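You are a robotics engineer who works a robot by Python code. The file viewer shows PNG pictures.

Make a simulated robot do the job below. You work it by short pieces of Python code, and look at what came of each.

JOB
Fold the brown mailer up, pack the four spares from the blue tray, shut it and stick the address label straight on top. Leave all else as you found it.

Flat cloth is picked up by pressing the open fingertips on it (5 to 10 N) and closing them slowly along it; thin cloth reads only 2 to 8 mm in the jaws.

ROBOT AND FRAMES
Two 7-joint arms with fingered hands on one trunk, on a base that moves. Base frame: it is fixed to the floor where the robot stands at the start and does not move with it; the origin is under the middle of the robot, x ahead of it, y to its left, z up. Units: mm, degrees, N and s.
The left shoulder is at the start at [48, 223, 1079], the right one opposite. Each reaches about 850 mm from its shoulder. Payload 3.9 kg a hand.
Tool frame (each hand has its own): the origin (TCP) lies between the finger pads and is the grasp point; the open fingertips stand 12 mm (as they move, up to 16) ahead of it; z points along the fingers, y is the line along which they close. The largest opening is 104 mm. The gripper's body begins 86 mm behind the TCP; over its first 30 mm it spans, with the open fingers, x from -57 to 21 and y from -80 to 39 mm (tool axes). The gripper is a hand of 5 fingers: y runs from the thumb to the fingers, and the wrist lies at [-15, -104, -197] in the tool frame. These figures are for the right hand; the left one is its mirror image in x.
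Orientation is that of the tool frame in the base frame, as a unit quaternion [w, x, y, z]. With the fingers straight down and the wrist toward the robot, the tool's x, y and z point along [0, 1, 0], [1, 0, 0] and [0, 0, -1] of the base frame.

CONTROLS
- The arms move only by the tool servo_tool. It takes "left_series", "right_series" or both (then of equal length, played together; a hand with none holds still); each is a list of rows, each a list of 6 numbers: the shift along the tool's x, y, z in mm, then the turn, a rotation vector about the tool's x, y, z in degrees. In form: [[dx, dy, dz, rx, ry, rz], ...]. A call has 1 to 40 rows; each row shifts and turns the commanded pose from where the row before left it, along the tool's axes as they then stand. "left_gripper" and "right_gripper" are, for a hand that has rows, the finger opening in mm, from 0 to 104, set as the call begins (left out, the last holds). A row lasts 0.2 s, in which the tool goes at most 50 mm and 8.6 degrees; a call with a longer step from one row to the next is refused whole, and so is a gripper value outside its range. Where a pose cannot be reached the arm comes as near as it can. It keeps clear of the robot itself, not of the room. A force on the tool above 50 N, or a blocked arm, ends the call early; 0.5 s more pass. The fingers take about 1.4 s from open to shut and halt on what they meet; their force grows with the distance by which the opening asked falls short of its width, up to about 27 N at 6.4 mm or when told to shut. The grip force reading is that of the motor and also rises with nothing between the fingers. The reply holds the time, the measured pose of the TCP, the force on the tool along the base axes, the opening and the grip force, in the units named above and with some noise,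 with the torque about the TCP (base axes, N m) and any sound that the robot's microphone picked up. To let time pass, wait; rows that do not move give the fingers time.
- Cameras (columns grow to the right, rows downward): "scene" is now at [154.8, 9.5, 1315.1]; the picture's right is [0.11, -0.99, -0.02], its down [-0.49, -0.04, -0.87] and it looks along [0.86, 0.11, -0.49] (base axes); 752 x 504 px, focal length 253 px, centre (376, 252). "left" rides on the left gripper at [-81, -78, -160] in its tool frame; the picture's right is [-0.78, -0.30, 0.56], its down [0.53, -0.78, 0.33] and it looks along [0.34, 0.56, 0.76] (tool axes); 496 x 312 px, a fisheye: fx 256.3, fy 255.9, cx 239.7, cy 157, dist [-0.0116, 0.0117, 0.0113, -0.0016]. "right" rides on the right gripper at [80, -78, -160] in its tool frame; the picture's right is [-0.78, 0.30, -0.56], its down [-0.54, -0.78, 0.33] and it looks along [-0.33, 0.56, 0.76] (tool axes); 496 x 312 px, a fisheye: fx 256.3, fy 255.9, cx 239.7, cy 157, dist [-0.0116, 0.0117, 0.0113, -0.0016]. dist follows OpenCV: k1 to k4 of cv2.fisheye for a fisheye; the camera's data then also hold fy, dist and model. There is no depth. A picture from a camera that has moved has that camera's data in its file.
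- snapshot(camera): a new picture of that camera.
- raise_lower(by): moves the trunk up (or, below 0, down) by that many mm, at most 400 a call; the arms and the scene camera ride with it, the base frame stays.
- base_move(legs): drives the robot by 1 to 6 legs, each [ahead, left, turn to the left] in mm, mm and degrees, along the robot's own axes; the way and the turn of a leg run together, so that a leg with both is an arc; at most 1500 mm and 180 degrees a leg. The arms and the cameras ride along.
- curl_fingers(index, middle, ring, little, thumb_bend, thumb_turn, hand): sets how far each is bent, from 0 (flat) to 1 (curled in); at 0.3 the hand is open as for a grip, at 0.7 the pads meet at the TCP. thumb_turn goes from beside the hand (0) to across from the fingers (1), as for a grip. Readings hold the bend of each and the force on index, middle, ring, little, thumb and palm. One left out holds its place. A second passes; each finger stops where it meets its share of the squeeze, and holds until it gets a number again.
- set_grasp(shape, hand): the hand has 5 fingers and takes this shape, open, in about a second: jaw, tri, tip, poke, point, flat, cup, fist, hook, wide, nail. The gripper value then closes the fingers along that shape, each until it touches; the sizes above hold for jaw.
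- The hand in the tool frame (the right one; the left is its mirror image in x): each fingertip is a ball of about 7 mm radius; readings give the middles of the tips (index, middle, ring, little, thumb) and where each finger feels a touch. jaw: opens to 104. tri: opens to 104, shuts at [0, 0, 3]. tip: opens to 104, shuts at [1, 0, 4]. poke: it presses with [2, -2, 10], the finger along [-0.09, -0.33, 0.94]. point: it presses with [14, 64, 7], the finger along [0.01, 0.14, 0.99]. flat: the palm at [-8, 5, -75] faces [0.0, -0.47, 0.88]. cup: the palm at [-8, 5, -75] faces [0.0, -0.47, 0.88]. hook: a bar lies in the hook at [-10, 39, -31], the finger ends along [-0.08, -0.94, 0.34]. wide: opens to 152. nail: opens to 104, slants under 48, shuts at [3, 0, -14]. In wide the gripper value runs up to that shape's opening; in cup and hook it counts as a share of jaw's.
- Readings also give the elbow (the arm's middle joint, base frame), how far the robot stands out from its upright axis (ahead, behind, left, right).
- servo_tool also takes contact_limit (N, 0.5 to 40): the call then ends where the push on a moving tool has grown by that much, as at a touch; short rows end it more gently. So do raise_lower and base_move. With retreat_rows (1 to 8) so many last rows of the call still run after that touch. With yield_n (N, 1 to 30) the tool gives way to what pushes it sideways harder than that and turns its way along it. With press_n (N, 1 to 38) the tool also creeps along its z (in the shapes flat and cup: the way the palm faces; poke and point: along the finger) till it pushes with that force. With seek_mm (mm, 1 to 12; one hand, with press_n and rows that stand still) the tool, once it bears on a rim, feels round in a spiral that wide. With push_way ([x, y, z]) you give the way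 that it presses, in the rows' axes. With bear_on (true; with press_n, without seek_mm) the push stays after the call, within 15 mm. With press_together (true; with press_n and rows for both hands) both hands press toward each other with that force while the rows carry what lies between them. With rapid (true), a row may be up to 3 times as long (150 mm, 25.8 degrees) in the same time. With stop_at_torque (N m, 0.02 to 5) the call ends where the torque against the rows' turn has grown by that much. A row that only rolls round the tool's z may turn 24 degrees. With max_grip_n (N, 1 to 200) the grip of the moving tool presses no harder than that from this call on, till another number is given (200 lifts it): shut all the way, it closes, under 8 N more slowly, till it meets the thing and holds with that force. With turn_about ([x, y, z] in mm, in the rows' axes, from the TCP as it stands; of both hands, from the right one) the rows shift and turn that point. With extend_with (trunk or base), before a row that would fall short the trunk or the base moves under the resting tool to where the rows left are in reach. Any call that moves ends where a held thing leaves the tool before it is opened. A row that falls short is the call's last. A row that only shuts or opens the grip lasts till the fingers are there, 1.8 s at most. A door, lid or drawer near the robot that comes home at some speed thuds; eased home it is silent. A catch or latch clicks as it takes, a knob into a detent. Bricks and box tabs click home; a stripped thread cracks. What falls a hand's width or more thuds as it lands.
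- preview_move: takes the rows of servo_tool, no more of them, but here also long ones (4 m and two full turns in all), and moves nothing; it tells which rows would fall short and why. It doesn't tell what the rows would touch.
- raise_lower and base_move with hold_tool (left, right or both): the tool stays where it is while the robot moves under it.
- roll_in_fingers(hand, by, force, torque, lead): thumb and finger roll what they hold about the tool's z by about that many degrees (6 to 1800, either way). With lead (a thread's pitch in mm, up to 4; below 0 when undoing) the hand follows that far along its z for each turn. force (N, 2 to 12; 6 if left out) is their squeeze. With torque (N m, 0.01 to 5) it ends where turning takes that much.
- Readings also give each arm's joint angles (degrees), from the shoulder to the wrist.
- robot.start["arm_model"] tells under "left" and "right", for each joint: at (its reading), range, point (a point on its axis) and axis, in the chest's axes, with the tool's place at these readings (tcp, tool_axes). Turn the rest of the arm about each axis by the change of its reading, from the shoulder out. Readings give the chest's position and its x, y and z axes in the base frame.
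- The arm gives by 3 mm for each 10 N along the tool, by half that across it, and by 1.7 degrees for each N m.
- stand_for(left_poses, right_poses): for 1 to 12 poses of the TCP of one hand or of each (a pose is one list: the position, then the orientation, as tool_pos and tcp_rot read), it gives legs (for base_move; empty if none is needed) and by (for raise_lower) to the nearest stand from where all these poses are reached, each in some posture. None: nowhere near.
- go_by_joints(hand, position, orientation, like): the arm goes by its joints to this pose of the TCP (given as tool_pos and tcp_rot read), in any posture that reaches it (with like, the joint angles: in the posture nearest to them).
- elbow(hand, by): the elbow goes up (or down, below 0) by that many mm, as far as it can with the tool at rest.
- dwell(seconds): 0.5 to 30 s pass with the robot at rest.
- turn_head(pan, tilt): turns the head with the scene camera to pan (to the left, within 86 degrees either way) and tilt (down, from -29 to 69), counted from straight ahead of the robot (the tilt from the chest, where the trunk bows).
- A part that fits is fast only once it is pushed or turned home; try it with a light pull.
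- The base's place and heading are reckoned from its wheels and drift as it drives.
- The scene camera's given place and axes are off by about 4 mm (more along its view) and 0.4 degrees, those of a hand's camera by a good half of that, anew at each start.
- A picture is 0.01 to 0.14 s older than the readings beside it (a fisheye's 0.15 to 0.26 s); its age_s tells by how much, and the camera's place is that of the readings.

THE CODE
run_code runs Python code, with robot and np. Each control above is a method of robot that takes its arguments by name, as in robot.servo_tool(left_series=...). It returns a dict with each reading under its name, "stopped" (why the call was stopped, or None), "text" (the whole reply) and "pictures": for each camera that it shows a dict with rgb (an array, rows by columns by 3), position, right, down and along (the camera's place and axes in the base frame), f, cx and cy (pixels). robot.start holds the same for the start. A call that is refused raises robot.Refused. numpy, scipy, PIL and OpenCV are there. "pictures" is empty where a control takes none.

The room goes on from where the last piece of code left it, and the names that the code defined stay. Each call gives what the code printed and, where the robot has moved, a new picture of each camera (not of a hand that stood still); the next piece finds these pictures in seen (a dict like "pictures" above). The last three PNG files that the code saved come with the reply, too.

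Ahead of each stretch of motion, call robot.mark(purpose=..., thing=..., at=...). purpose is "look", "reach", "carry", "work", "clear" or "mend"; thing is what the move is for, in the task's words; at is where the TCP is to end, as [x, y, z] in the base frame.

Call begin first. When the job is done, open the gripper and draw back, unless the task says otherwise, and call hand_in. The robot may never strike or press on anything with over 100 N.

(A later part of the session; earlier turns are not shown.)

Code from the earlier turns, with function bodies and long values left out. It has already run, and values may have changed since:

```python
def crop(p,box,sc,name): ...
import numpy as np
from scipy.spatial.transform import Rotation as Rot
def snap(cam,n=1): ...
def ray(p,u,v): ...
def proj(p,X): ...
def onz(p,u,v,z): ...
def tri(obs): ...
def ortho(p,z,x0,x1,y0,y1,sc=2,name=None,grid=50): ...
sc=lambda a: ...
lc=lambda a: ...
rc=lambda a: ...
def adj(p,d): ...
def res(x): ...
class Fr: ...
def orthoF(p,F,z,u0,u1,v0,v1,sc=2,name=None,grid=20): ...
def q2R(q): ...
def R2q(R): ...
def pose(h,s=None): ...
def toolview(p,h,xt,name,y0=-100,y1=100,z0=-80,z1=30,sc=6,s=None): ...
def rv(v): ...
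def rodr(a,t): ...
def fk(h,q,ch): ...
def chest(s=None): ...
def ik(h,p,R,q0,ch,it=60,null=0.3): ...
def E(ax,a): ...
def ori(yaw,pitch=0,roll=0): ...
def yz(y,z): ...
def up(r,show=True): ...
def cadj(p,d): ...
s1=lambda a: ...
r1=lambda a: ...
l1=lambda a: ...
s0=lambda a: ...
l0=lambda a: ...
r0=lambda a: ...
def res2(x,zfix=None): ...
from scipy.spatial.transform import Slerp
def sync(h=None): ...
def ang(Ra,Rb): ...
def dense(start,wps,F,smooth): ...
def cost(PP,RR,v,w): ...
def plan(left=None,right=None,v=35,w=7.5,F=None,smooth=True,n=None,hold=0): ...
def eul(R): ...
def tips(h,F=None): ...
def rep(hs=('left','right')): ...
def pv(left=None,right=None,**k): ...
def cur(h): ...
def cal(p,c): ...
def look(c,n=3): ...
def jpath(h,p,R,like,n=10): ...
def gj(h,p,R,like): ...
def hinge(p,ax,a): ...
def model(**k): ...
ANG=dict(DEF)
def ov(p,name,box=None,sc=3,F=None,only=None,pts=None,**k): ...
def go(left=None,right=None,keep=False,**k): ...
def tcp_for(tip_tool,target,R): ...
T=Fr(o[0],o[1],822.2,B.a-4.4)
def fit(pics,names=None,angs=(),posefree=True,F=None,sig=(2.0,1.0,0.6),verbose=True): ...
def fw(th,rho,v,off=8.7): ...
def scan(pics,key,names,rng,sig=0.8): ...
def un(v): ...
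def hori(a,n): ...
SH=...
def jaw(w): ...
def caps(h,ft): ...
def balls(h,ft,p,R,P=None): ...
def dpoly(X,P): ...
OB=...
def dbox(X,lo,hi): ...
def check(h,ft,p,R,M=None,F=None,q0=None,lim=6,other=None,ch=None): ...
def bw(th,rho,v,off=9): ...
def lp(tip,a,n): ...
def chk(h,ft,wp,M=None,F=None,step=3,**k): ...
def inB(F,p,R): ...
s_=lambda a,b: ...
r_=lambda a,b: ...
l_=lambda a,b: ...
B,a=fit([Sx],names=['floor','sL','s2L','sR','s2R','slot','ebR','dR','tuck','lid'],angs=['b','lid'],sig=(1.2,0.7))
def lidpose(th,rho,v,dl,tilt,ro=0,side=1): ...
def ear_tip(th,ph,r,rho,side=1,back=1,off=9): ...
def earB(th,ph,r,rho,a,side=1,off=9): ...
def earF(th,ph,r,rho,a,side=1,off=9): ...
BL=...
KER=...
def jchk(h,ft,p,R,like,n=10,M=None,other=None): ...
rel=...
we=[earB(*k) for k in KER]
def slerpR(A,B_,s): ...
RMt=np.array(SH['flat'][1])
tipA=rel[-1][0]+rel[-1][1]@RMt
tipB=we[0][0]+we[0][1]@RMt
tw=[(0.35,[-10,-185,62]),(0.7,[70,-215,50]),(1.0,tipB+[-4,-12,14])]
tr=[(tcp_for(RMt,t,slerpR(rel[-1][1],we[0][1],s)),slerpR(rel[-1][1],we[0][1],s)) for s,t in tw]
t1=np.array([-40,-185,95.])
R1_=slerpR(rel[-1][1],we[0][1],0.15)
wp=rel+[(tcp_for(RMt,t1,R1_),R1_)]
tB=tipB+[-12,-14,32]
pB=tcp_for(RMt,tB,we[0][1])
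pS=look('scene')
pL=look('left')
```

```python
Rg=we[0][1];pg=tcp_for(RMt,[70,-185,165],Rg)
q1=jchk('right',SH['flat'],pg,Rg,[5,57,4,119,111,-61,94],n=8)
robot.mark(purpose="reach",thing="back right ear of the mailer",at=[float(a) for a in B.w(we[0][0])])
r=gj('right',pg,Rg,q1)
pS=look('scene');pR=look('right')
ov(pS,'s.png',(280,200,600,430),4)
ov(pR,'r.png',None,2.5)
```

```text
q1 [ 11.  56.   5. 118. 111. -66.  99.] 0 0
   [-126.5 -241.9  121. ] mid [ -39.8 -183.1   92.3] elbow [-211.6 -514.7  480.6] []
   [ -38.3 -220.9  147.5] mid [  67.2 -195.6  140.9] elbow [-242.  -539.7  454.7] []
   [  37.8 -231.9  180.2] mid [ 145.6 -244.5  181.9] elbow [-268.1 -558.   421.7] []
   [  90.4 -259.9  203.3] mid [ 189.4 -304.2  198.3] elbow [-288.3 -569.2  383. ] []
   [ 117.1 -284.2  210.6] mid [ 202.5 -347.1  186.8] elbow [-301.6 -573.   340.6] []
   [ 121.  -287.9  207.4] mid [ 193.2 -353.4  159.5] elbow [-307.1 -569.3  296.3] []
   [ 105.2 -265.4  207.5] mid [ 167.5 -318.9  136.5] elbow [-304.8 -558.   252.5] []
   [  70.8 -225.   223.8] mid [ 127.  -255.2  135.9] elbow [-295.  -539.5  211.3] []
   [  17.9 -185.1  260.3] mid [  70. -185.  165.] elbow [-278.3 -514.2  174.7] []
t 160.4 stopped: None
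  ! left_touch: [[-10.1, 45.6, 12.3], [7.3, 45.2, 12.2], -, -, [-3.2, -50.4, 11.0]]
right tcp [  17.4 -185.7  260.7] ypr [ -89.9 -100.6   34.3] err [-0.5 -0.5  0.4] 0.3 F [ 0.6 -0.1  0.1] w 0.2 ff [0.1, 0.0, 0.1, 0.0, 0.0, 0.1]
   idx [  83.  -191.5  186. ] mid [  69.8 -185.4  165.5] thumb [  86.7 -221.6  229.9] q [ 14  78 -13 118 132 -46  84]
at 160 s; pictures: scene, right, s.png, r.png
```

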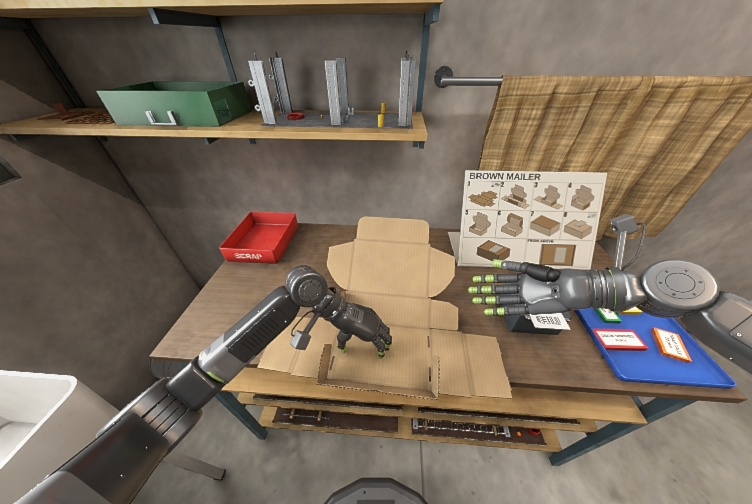

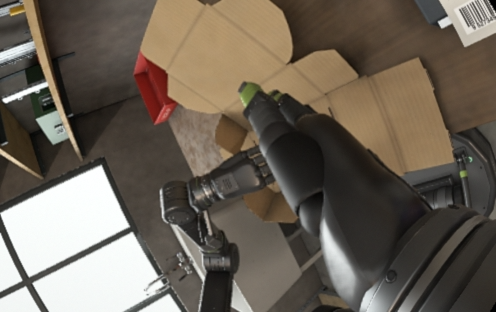

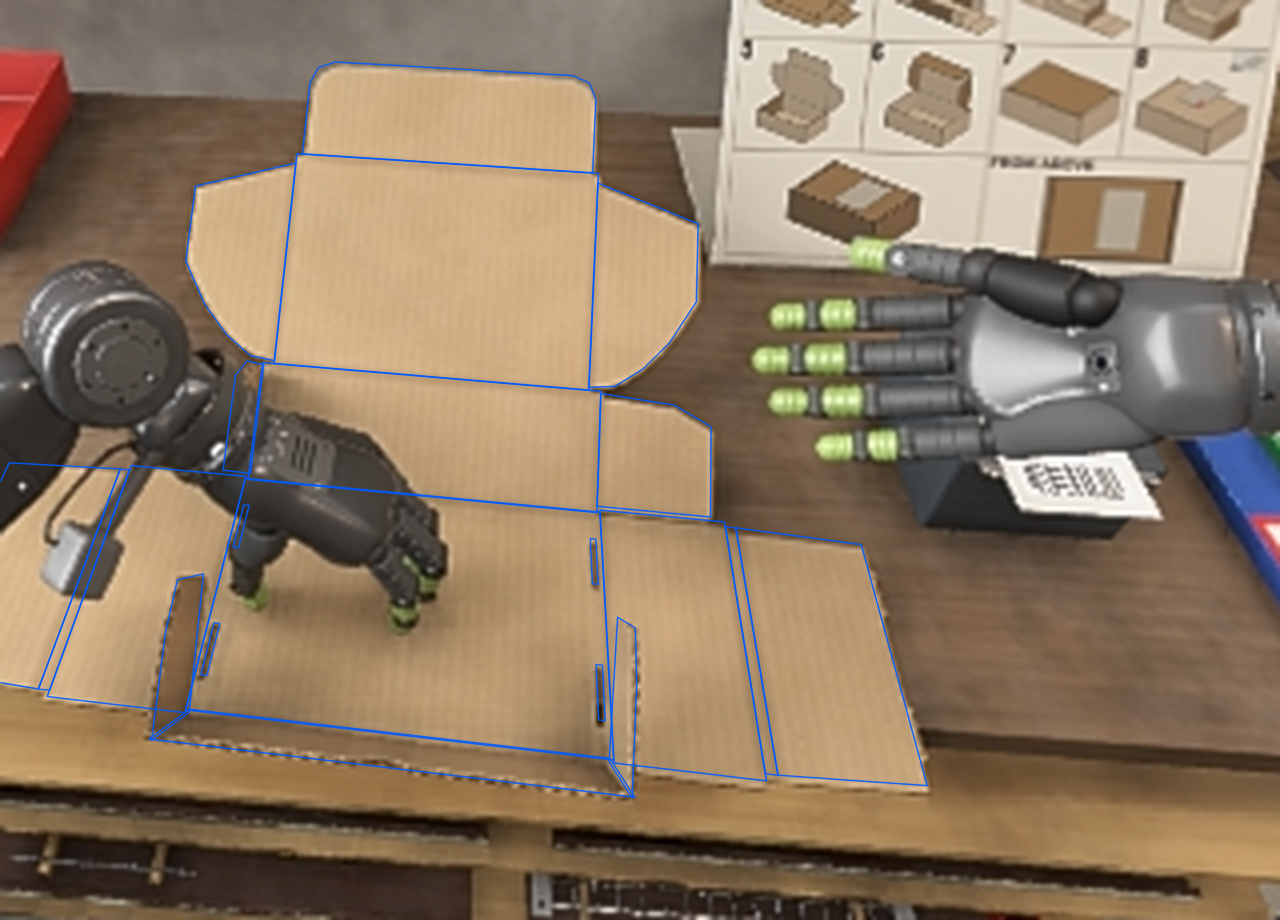

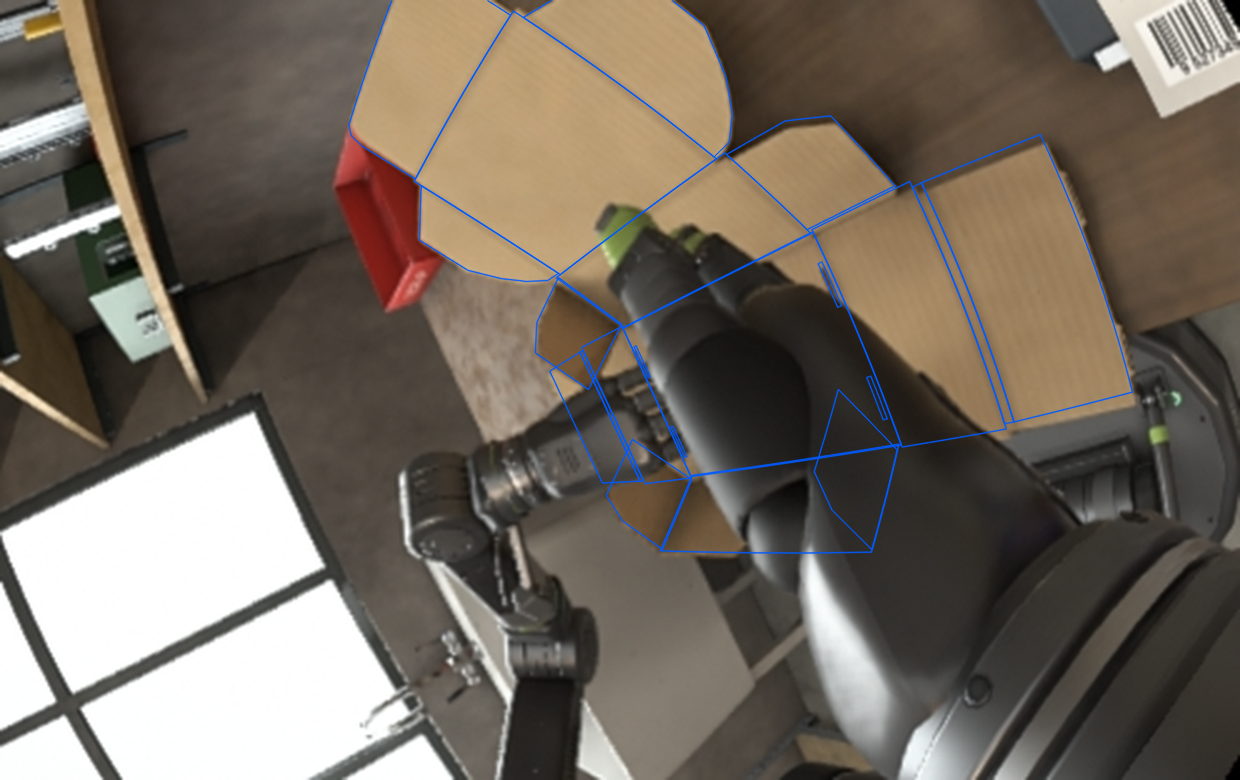

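```python
def mind(h,ft,p,R,names=('label','disp')):
    N,X,r=balls(h,ft,B.w(p),B.R@R)
    o=[]
    for n in names:
        d=dbox(T.l(X),*OB[n])-r;i=d.argmin();o.append('%s/%s %.0f'%(N[i],n,d[i]))
    return o
KER[0]=(34,0,87,58,(0.4,-0.76,-0.52),-1,16)
KER[1]=(34,0,58,53,(0.32,-0.79,-0.52),-1,15)
KER[-3:]=[(43,128,54,35,(0.08,-0.8,-0.58),-1,9),(37,152,54,35,(0.1,-0.78,-0.62),-1,9),(33,168,54,35,(0.1,-0.76,-0.64),-1,9)]
we=[earB(*k) for k in KER]
for w_ in we[:5]: print(mind('right',SH['flat'],*w_), (np.array(SH['flat'])@w_[1].T+w_[0])[:,2])
pre=(we[0][0]+[-6,-2,45],we[0][1])
sync('right');chk('right',SH['flat'],[pre,we[0]],step=1)
r=pv(right=[pre]+we,v=24,w=6)
```

```text
['wrist/label 14', 'palm/disp 22'] [38.3 18.2 12.4 15.3 82.8]
['wrist/label 22', 'wrist/disp 28'] [36.4 16.2 10.4 13.4 81. ]
['wrist/label 26', 'palm/disp 30'] [ 53.3  29.9  19.5  18.1 101.2]
['wrist/label 25', 'palm/disp 27'] [ 62.2  37.5  24.3  20.3 110.7]
['wrist/label 29', 'palm/disp 36'] [ 63.1  38.4  24.9  20.7 111.4]
   [  38 -193  236] q [ 13  68  -9 113 122 -53  87]  []
   [  56 -198  209] q [ 13  60  -7 108 116 -58  86]  []
   [  70 -201  179] q [ 12  54  -6 104 111 -60  84]  []
   [  77 -201  146] q [ 11  49  -5 100 108 -62  81]  []
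   [  81 -199  114] q [ 11  44  -4  96 105 -64  76]  ['r3/table 7']
[28] every row is in reach
right fingertips at the last pose, as now bent (base frame): [[689.0, -14.0, 876.0], [674.0, -17.0, 856.0], [655.0, -31.0, 853.0], [634.0, -56.0, 859.0], [704.0, -33.0, 924.0]]
at 160 s; pictures: scene
```

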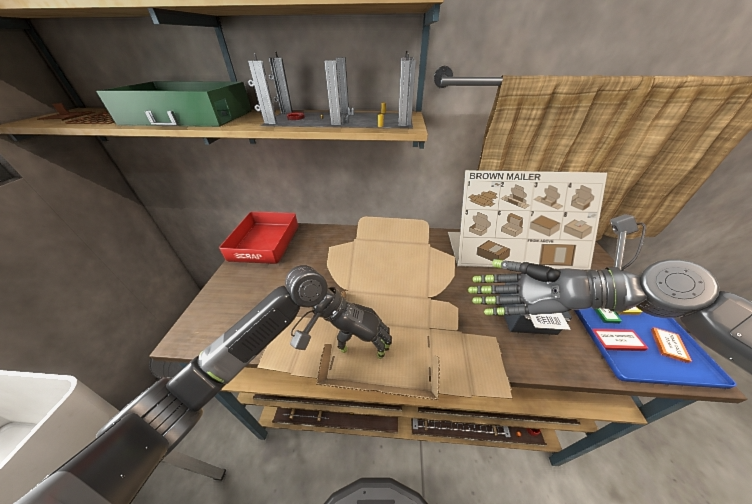

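```python
KER[0]=(34,0,87,57,(0.42,-0.72,-0.56),-1,16)
KER[1]=(34,0,58,53,(0.34,-0.77,-0.54),-1,15)
we=[earB(*k) for k in KER]
for w_ in we[:2]: print(mind('right',SH['flat'],*w_), (np.array(SH['flat'])@w_[1].T+w_[0])[:,2])
pre=(we[0][0]+[-6,-2,45],we[0][1])
r=go(right=[pre,we[0]],v=30,w=6)
pS=look('scene');pR=look('right')
ov(pS,'s.png',(380,230,640,400),5)
```

```text
['wrist/label 24', 'palm/disp 29'] [38.1 17.6 12.1 15.9 84.1]
['wrist/label 27', 'wrist/disp 34'] [36.6 16.2 10.6 14.  81.9]
t 162.0 stopped: None
  ! left_touch: [[-9.1, 45.7, 12.1], [8.1, 44.8, 12.3], -, -, [-3.5, -50.0, 10.8]]
right tcp [  81.  -194.3  111.1] ypr [-93.6 -97.6  33.7] err [ 0.3 -1.8 -1.7] 0.4 F [ 0.   0.3 -0.2] w 0.2 ff [0.1, 0.1, 0.0, 0.1, 0.1, 0.0]
   idx [ 144.8 -209.5   36.1] mid [ 132.  -203.1   15.5] thumb [ 146.3 -237.9   81.3] q [ 17  60 -25  99 118 -46  74]
at 162 s; pictures: scene, right, s.png
```

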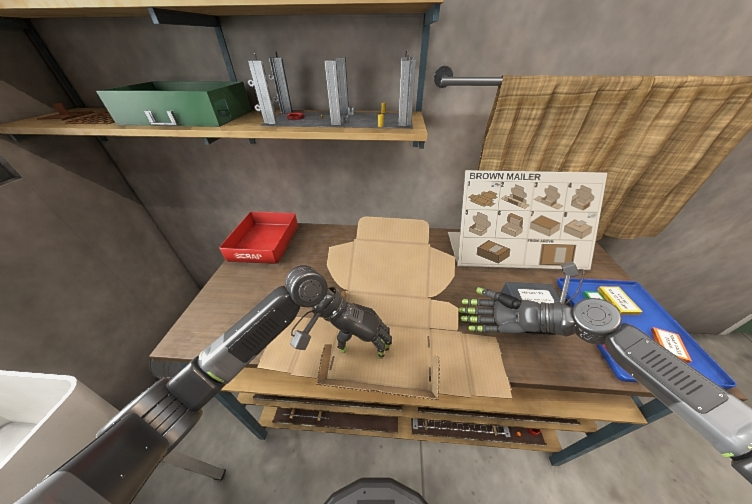

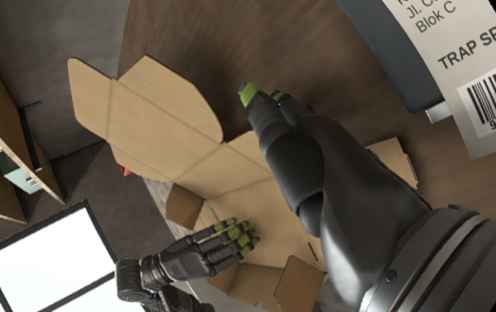

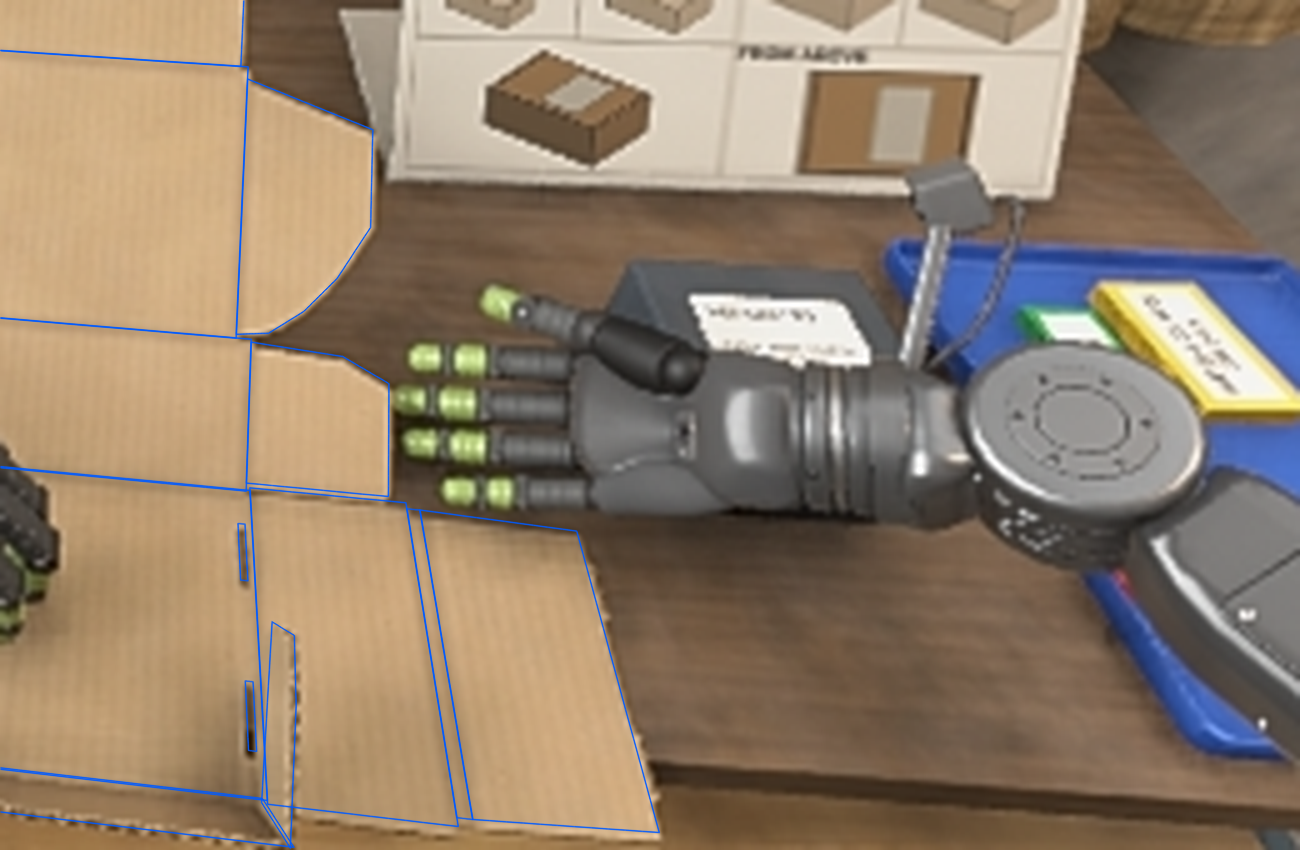

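```python
robot.mark(purpose="work",thing="fold in the back right ear",at=[float(a) for a in B.w(we[8][0])])
r=go(right=we[1:9],v=20,w=5)
pS=look('scene');pR=look('right');pL=look('left')
ov(pS,'s.png',(300,190,600,420),4,b=47,ebR=132)
ov(pR,'r.png',None,2.5,b=47,ebR=132)
```

```text
t 166.9 stopped: None
  ! left_touch: [[-9.7, 46.6, 11.7], [9.2, 44.8, 11.3], -, -, [-4.4, -49.4, 11.1]]
  ! right_touch: [-, [-5.9, 114.6, -18.4], -, -, -]
right tcp [  7.9 -99.3 148. ] ypr [-59.7 -90.2  38.6] err [-0.4  2.9  0.7] 0.5 F [-1.1 -0.4  0.6] w 0.2 ff [0.0, 0.8, 0.0, 0.0, 0.1, 0.0]
   idx [ 79.7 -84.6  80.6] mid [ 66.4 -85.   57.8] thumb [  89.2 -106.3  128.5] q [ 34  51 -35 103 112 -66  71]
at 167 s; pictures: scene, right, s.png, r.png
```

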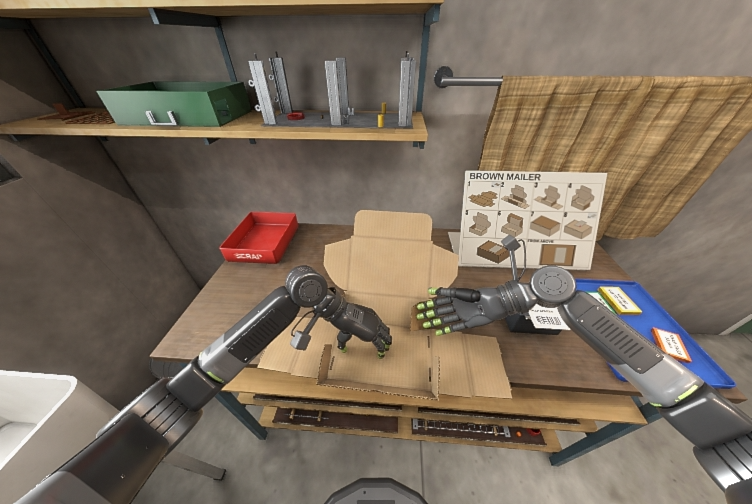

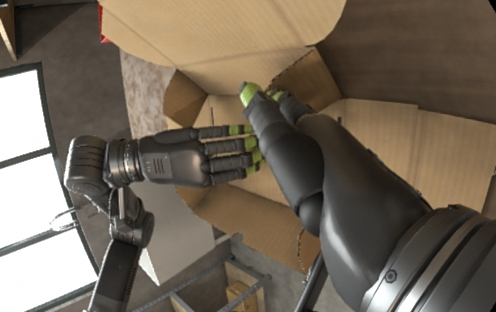

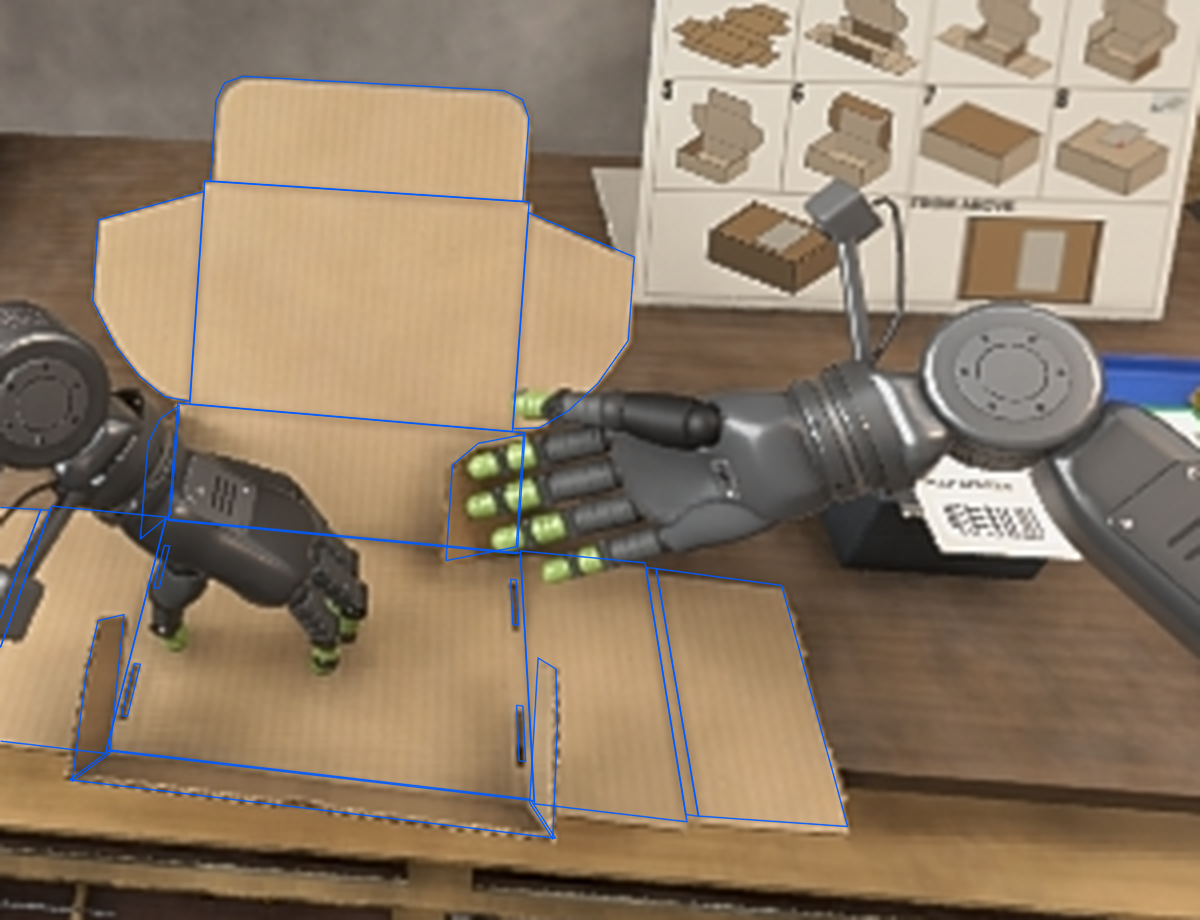

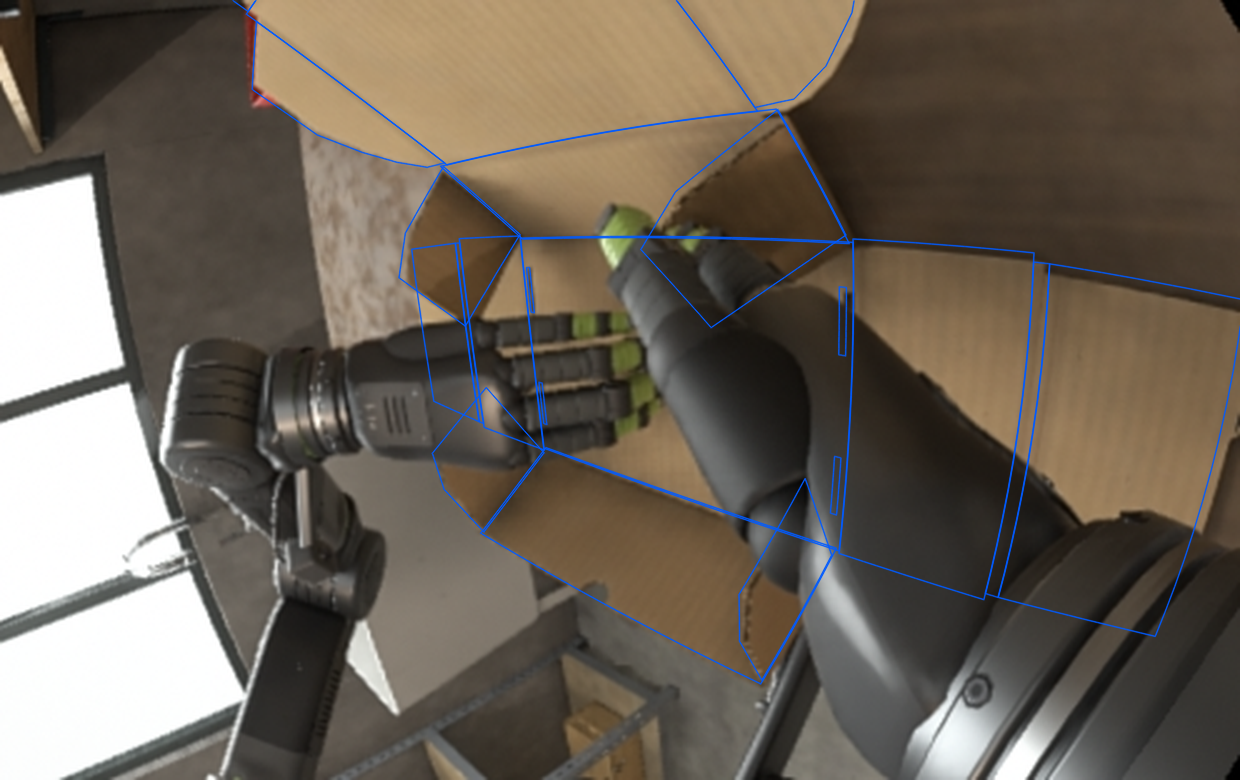

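```python
K2=[(39,152,54,34,(0.1,-0.78,-0.62),-1,9),(34,169,54,34,(0.1,-0.76,-0.64),-1,9)]
w2=[earB(*k) for k in K2]
robot.mark(purpose="work",thing="fold in the back right ear",at=[float(a) for a in B.w(w2[-1][0])])
r=go(right=w2,v=15,w=4)
pS=look('scene');pR=look('right');pL=look('left')
ov(pS,'s.png',(300,190,600,420),4,b=37,ebR=169)
ov(pR,'r.png',None,2.5,b=37,ebR=169)
```

```text
t 168.4 stopped: None
  ! left_touch: [[-10.2, 47.0, 11.7], [7.8, 44.9, 11.7], -, -, [-4.7, -50.3, 10.8]]
  ! right_touch: [-, [-6.7, 112.9, -16.6], -, -, -]
right tcp [ 44.6 -64.  126.7] ypr [-66.9 -90.9  31.9] err [ 2.1  1.4 -3.1] 0.4 F [-0.5 -0.5  1.5] w 0.2 ff [0.1, 0.5, 0.0, 0.1, 0.0, 0.0]
   idx [110.8 -61.5  51. ] mid [ 94.3 -60.6  31.4] thumb [121.9 -81.4  99. ] q [ 38  46 -40  98 106 -63  82]
at 168 s; pictures: scene, right, s.png, r.png
```

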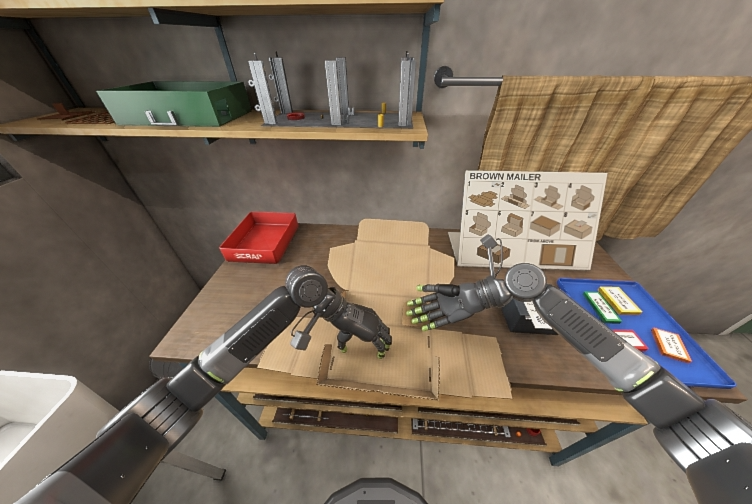

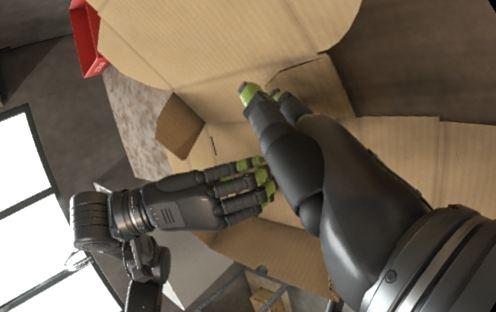

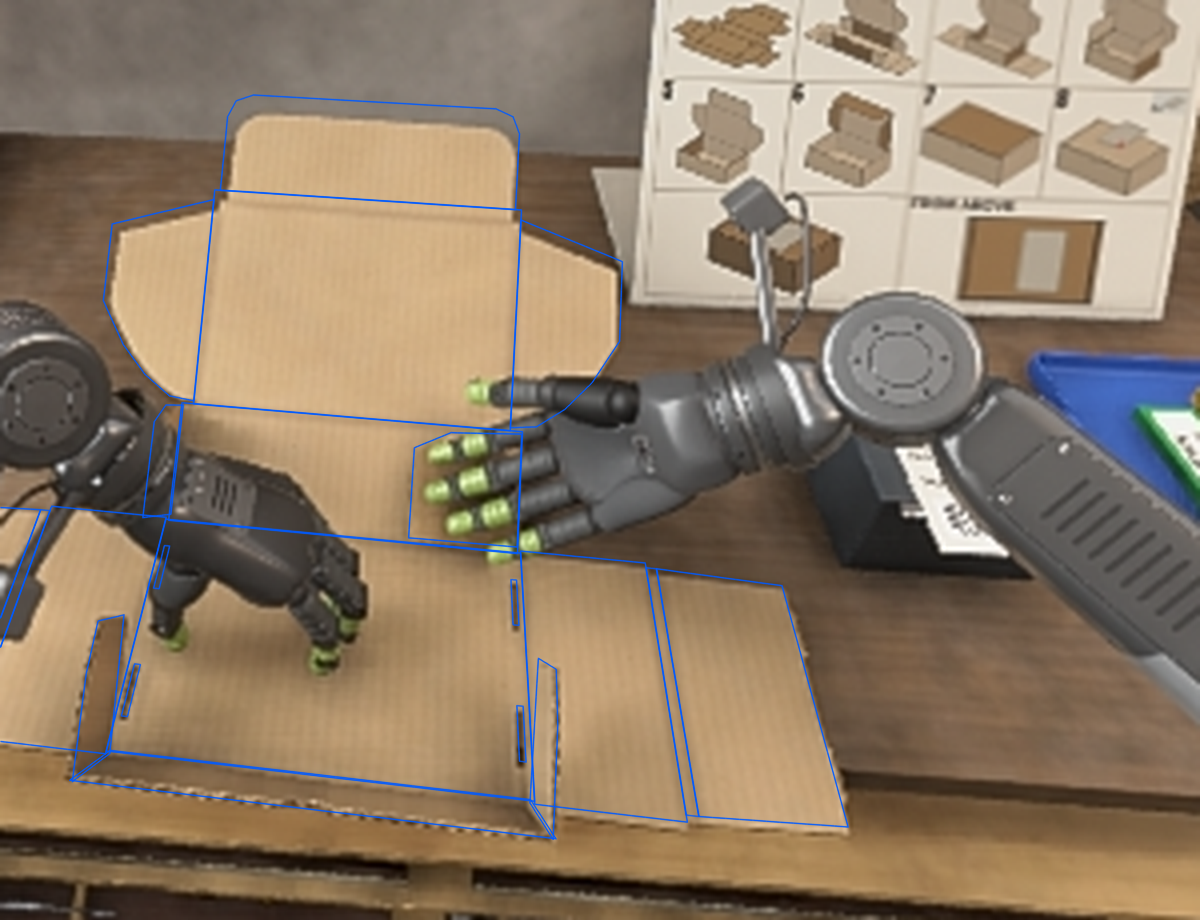

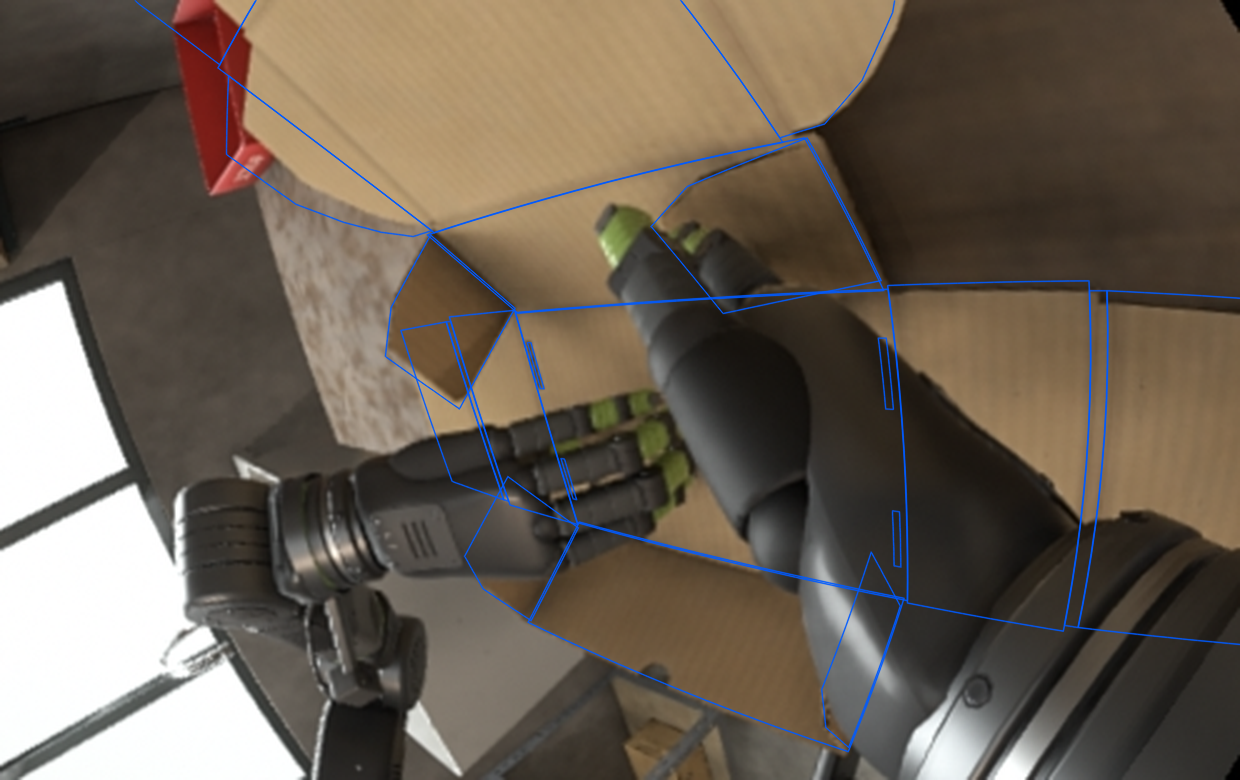

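```python
ANG.update(b=34,ebR=88)
for v_ in(-260,-300,260): 
    a_=B.l(T.w([0,-500,0]));b_=B.l(T.w([0,500,0]));print(v_,a_[0]+(b_[0]-a_[0])*(v_-a_[1])/(b_[1]-a_[1]))
RIt=np.array(SH['flat'][0])
def sidep(s,Rr,off,u,a,side=-1,n=(-1,0,0)):
    t=np.radians(s);tip=np.array([u,side*(117+Rr*np.cos(t)+off*np.sin(t)),-1+Rr*np.sin(t)-off*np.cos(t)])
    R=hori(np.array(a)*[1,-side,1],n);return tcp_for(RIt*[-side,1,1],tip,R),R
rel=[earB(40,140,54,38,(0.1,-0.78,-0.6),-1,10),earB(42,108,54,40,(0.1,-0.8,-0.58),-1,13),earB(42,88,56,40,(0.1,-0.8,-0.55),-1,36)]
a0=(0.24,0.85,-0.46);Rv=hori(a0,(-1,0,0))
tr=[(tcp_for(RIt,[15,-235,98],slerpR(rel[-1][1],Rv,0.6)),slerpR(rel[-1][1],Rv,0.6)),(tcp_for(RIt,[-62,-296,66],Rv),Rv),(tcp_for(RIt,[-68,-302,20],Rv),Rv),(tcp_for(RIt,[-66,-298,-8],Rv),Rv)]
KS=[(0,147,25,-57,a0),(14,146,17,-57,a0),(30,144,11,-50,(0.22,0.87,-0.43)),(50,142,9,-35,(0.18,0.88,-0.42)),(75,140,9,-20,(0.14,0.88,-0.44)),(92,138,9,-15,(0.12,0.86,-0.48)),(104,136,9,-15,(0.12,0.84,-0.52))]
ws=[sidep(*k) for k in KS]
sync('right');chk('right',SH['flat'],rel+tr,step=1,other=BL)
q=[20,40,-20,110,110,-70,20]
for k,w_ in zip(KS,ws):
    a=dict(ANG);a.update(sR=k[0]);q,_=check('right',SH['flat'],*w_,model(**a),q0=q,other=BL)
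r=pv(right=rel+tr+ws)
```

```text
-260 -40.35606288616497
-300 -38.723380901468914
260 -61.58092868721371
   [ 24 -82 144] q [ 35  48 -35 102 108 -66  78]  ['r2/ebR -9']
   [  11 -110  155] q [ 30  51 -29 104 111 -68  74]  ['m3/ebR -7']
   [   9 -142  157] q [ 26  53 -23 102 115 -72  69]  ['i3/ebR 4']
   [   9 -174  156] q [ 22  54 -18 100 117 -76  64]  []
   [  -6 -201  152] q [ 17  56 -12 100 118 -78  55]  []
   [ -29 -223  146] q [  8  57  -4 103 119 -79  47]  []
   [ -54 -243  138] q [ -1  58   4 105 119 -80  39]  []
   [ -77 -264  130] q [-10  58  13 107 119 -81  31]  []
   [-100 -285  119] q [-18  56  20 108 119 -84  23]  []
   [-123 -305  107] q [-24  53  27 108 119 -87  16]  []
   [-144 -323   90] q [-29  50  31 107 118 -89   8]  []
   [-156 -335   63] q [-31  48  31 104 116 -90  -1]  []
   [-160 -339   31] q [-31  48  27 100 115 -89  -6]  []
   [-158 -335   -2] q [-28  47  21  96 114 -87 -11]  ['m2/table 11']
   [-149 -301  -20] q [-27  52  10  97 117 -76 -12]  ['m2/table 1']
   [-149 -300   24] q [-30  51  19 104 116 -80  -4]  ['i2/s2R 5', 'm3/table 3']
   [-141 -286   67] q [-27  50  22 108 117 -83   3]  ['i3/s2R 3']
   [-125 -257  109] q [-19  53  18 112 119 -82  12]  ['i3/s2R 1']
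   [-108 -207  141] q [ -6  56   7 117 118 -77  23]  ['i3/s2R 1']
   [-102 -168  149] q [  5  57  -5 120 113 -74  31]  ['i3/s2R 1']
   [-102 -139  147] q [ 12  56 -13 123 108 -71  37]  ['m3/s2R -2']
[23] every row is in reach
right fingertips at the last pose, as now bent (base frame): [[567.0, -56.0, 958.0], [569.0, -59.0, 933.0], [568.0, -79.0, 920.0], [563.0, -111.0, 913.0], [555.0, -79.0, 1005.0]]
at 168 s; pictures: scene
```

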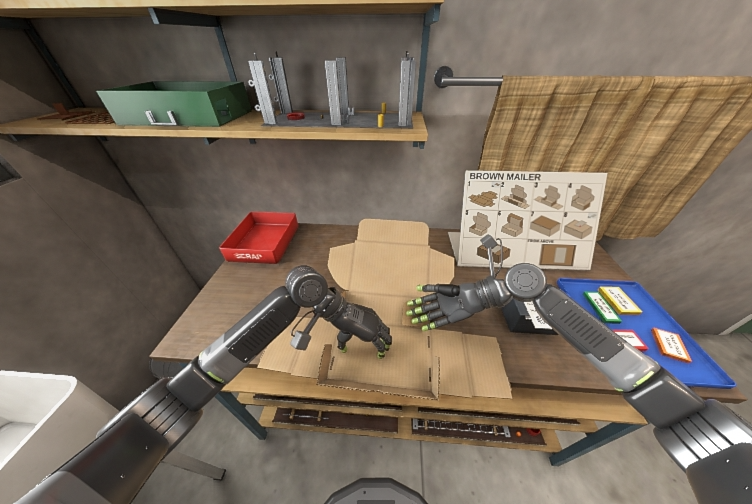

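```python
n0=(-0.95,0.3,0.2);Rv=hori(a0,n0)
tr=[(tcp_for(RIt,[15,-235,98],slerpR(rel[-1][1],Rv,0.6)),slerpR(rel[-1][1],Rv,0.6)),(tcp_for(RIt,[-60,-296,66],Rv),Rv),(tcp_for(RIt,[-66,-302,20],Rv),Rv),(tcp_for(RIt,[-65,-298,-8],Rv),Rv)]
ws=[sidep(*k,n=n0) for k in KS]
q=[20,40,-20,110,110,-70,20]
for k,w_ in zip(KS,ws):
    a=dict(ANG);a.update(sR=k[0]);q,_=check('right',SH['flat'],*w_,model(**a),q0=q,other=BL)
print(np.array(SH['flat'])@ws[0][1].T+ws[0][0])
robot.mark(purpose="reach",thing="right side wall of the mailer",at=[float(a) for a in B.w(tr[-1][0])])
r=go(right=rel+tr,v=30,w=6)
pS=look('scene');pR=look('right')
ov(pS,'s.png',(300,190,640,450),3.6)
ov(pR,'r.png',None,2.5)
```

```text
[-149 -289    3] q [-29  51  12  99 120 -76   5]  ['i2/table 2']
   [-149 -287   47] q [-31  49  21 106 118 -81  13]  ['m2/table 8']
   [-141 -275   90] q [-28  48  24 110 119 -84  21]  ['i3/s2R 3']
   [-125 -246  132] q [-20  50  20 114 121 -83  30]  ['i3/s2R 1']
   [-108 -196  164] q [ -8  54  10 119 119 -77  41]  ['i3/s2R 1']
   [-102 -155  172] q [  2  54  -1 122 114 -73  50]  ['m3/s2R 1']
   [-102 -125  170] q [  9  54  -9 124 109 -70  56]  ['m3/s2R -3']
[[ -57.  -264.   -26. ]
 [ -58.  -264.1  -50.9]
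 [ -70.4 -280.2  -65.9]
 [ -86.3 -308.7  -72.9]
 [ -67.7 -288.6   20.2]]
t 172.7 stopped: None
  ! left_touch: [[-9.2, 46.9, 11.1], [8.1, 45.3, 12.5], -, -, [-3.4, -49.9, 10.6]]
right tcp [-157.7 -323.9   25.3] ypr [-38.2 -69.5  60.6] err [-0.8 -1.3  3.9] 0.2 F [ 0.7  0.7 -0.2] w 0.2 ff [0.1, 0.0, 0.1, 0.1, 0.0, 0.0]
   idx [ -64.8 -298.8   -3.9] mid [ -67.2 -298.4  -29. ] thumb [ -75.5 -323.2   42.2] q [-36  56  19  98 127 -78   2]
at 173 s; pictures: scene, right, s.png, r.png
```

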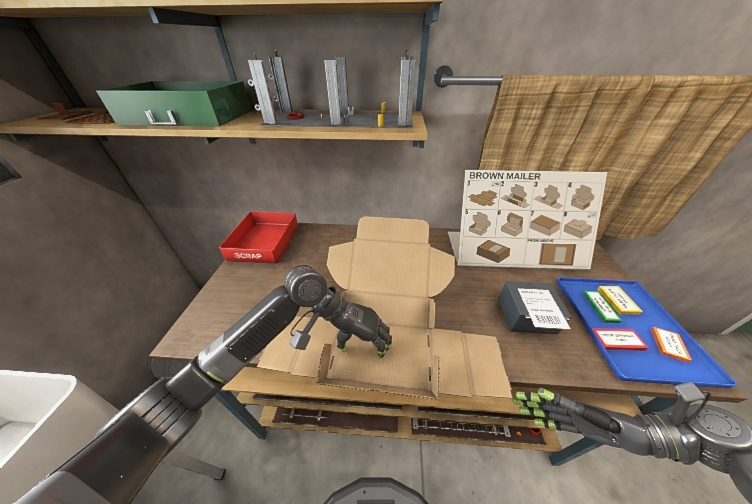

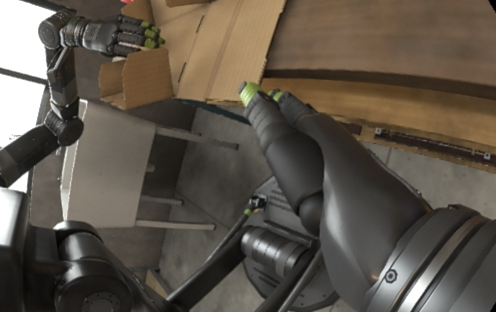

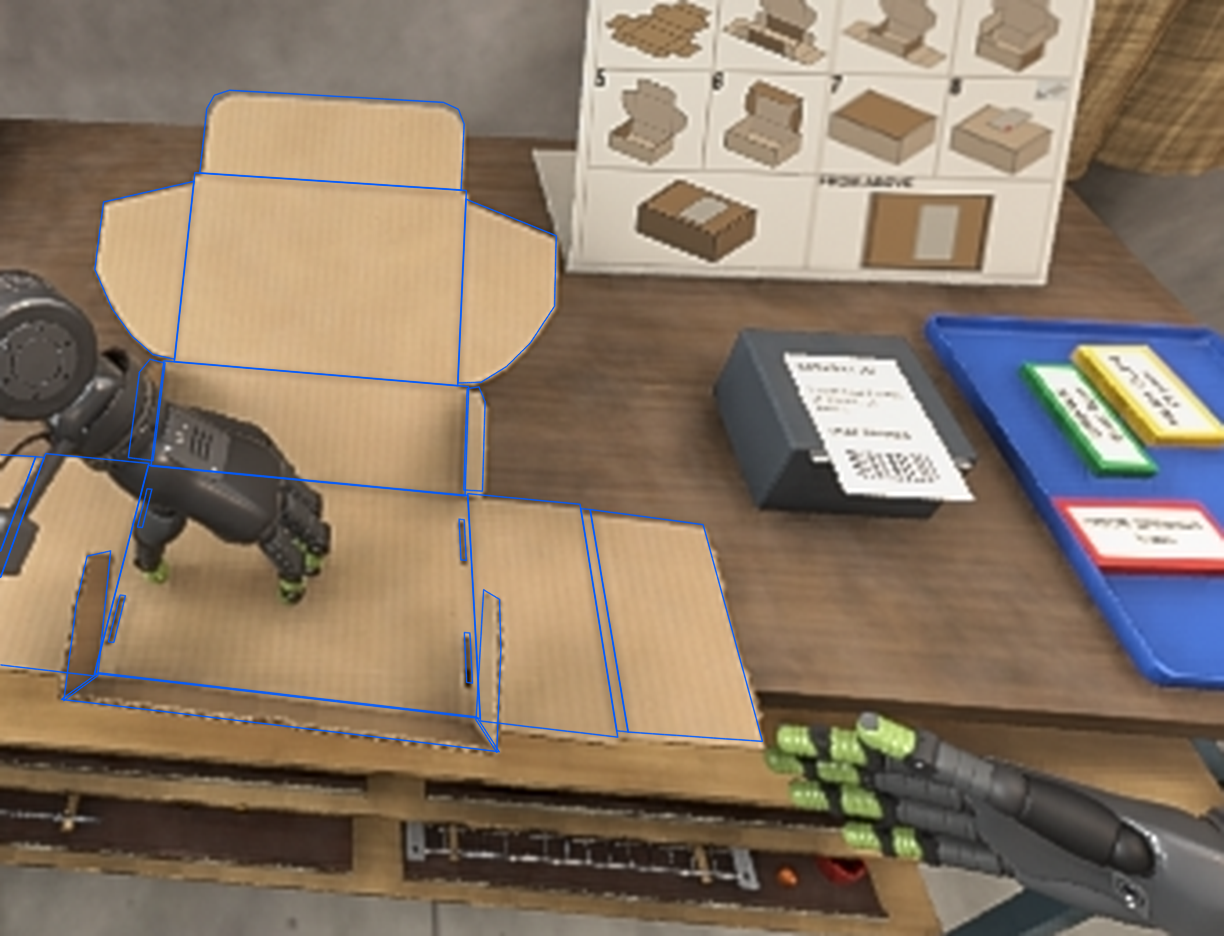

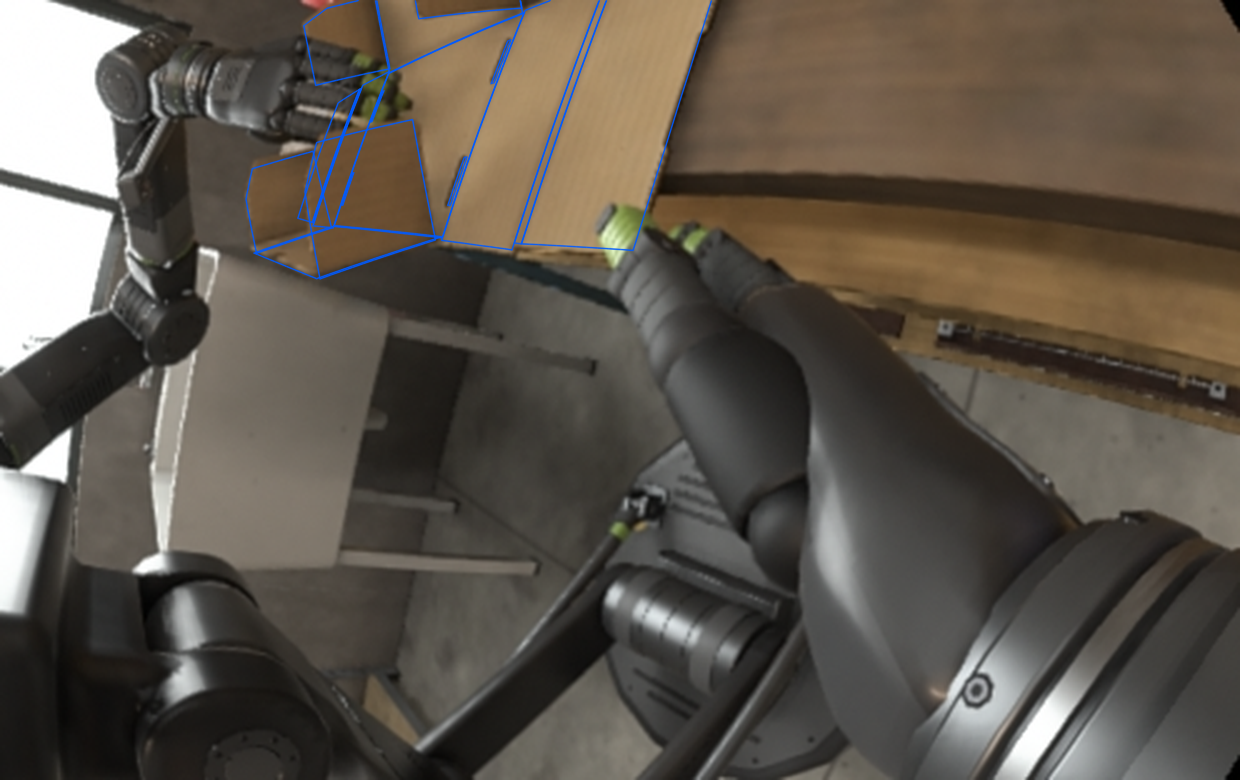

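```python
robot.mark(purpose="work",thing="raise the right side wall",at=[float(a) for a in B.w(ws[-1][0])])
r=go(right=ws[:4],v=20,w=5)
pS=look('scene');pR=look('right');pL=look('left')
ov(pS,'s.png',(300,190,640,450),3.6,sR=42,s1R=7,s2R=7)
ov(pR,'r.png',None,2.5,sR=42,s1R=7,s2R=7)
```

```text
t 175.1 stopped: None
  ! left_touch: [[-10.4, 47.7, 10.8], [7.8, 44.7, 11.5], -, -, [-3.7, -49.9, 11.2]]
  ! right_touch: [[16.2, 97.6, -21.0], -, -, -, -]
right tcp [-125.5 -246.1  131.3] ypr [-39.3 -74.4  61.8] err [-0.8  0.4 -0.4] 0.4 F [-1.6 -0.3 -0.4] w 0.2 ff [1.0, 0.0, 0.1, 0.0, 0.1, 0.0]
   idx [ -34.9 -214.4  101.2] mid [ -37.7 -213.3   76.5] thumb [ -43.2 -241.4  146.6] q [-29  65  17 114 132 -70  21]
at 175 s; pictures: scene, right, s.png, r.png
```

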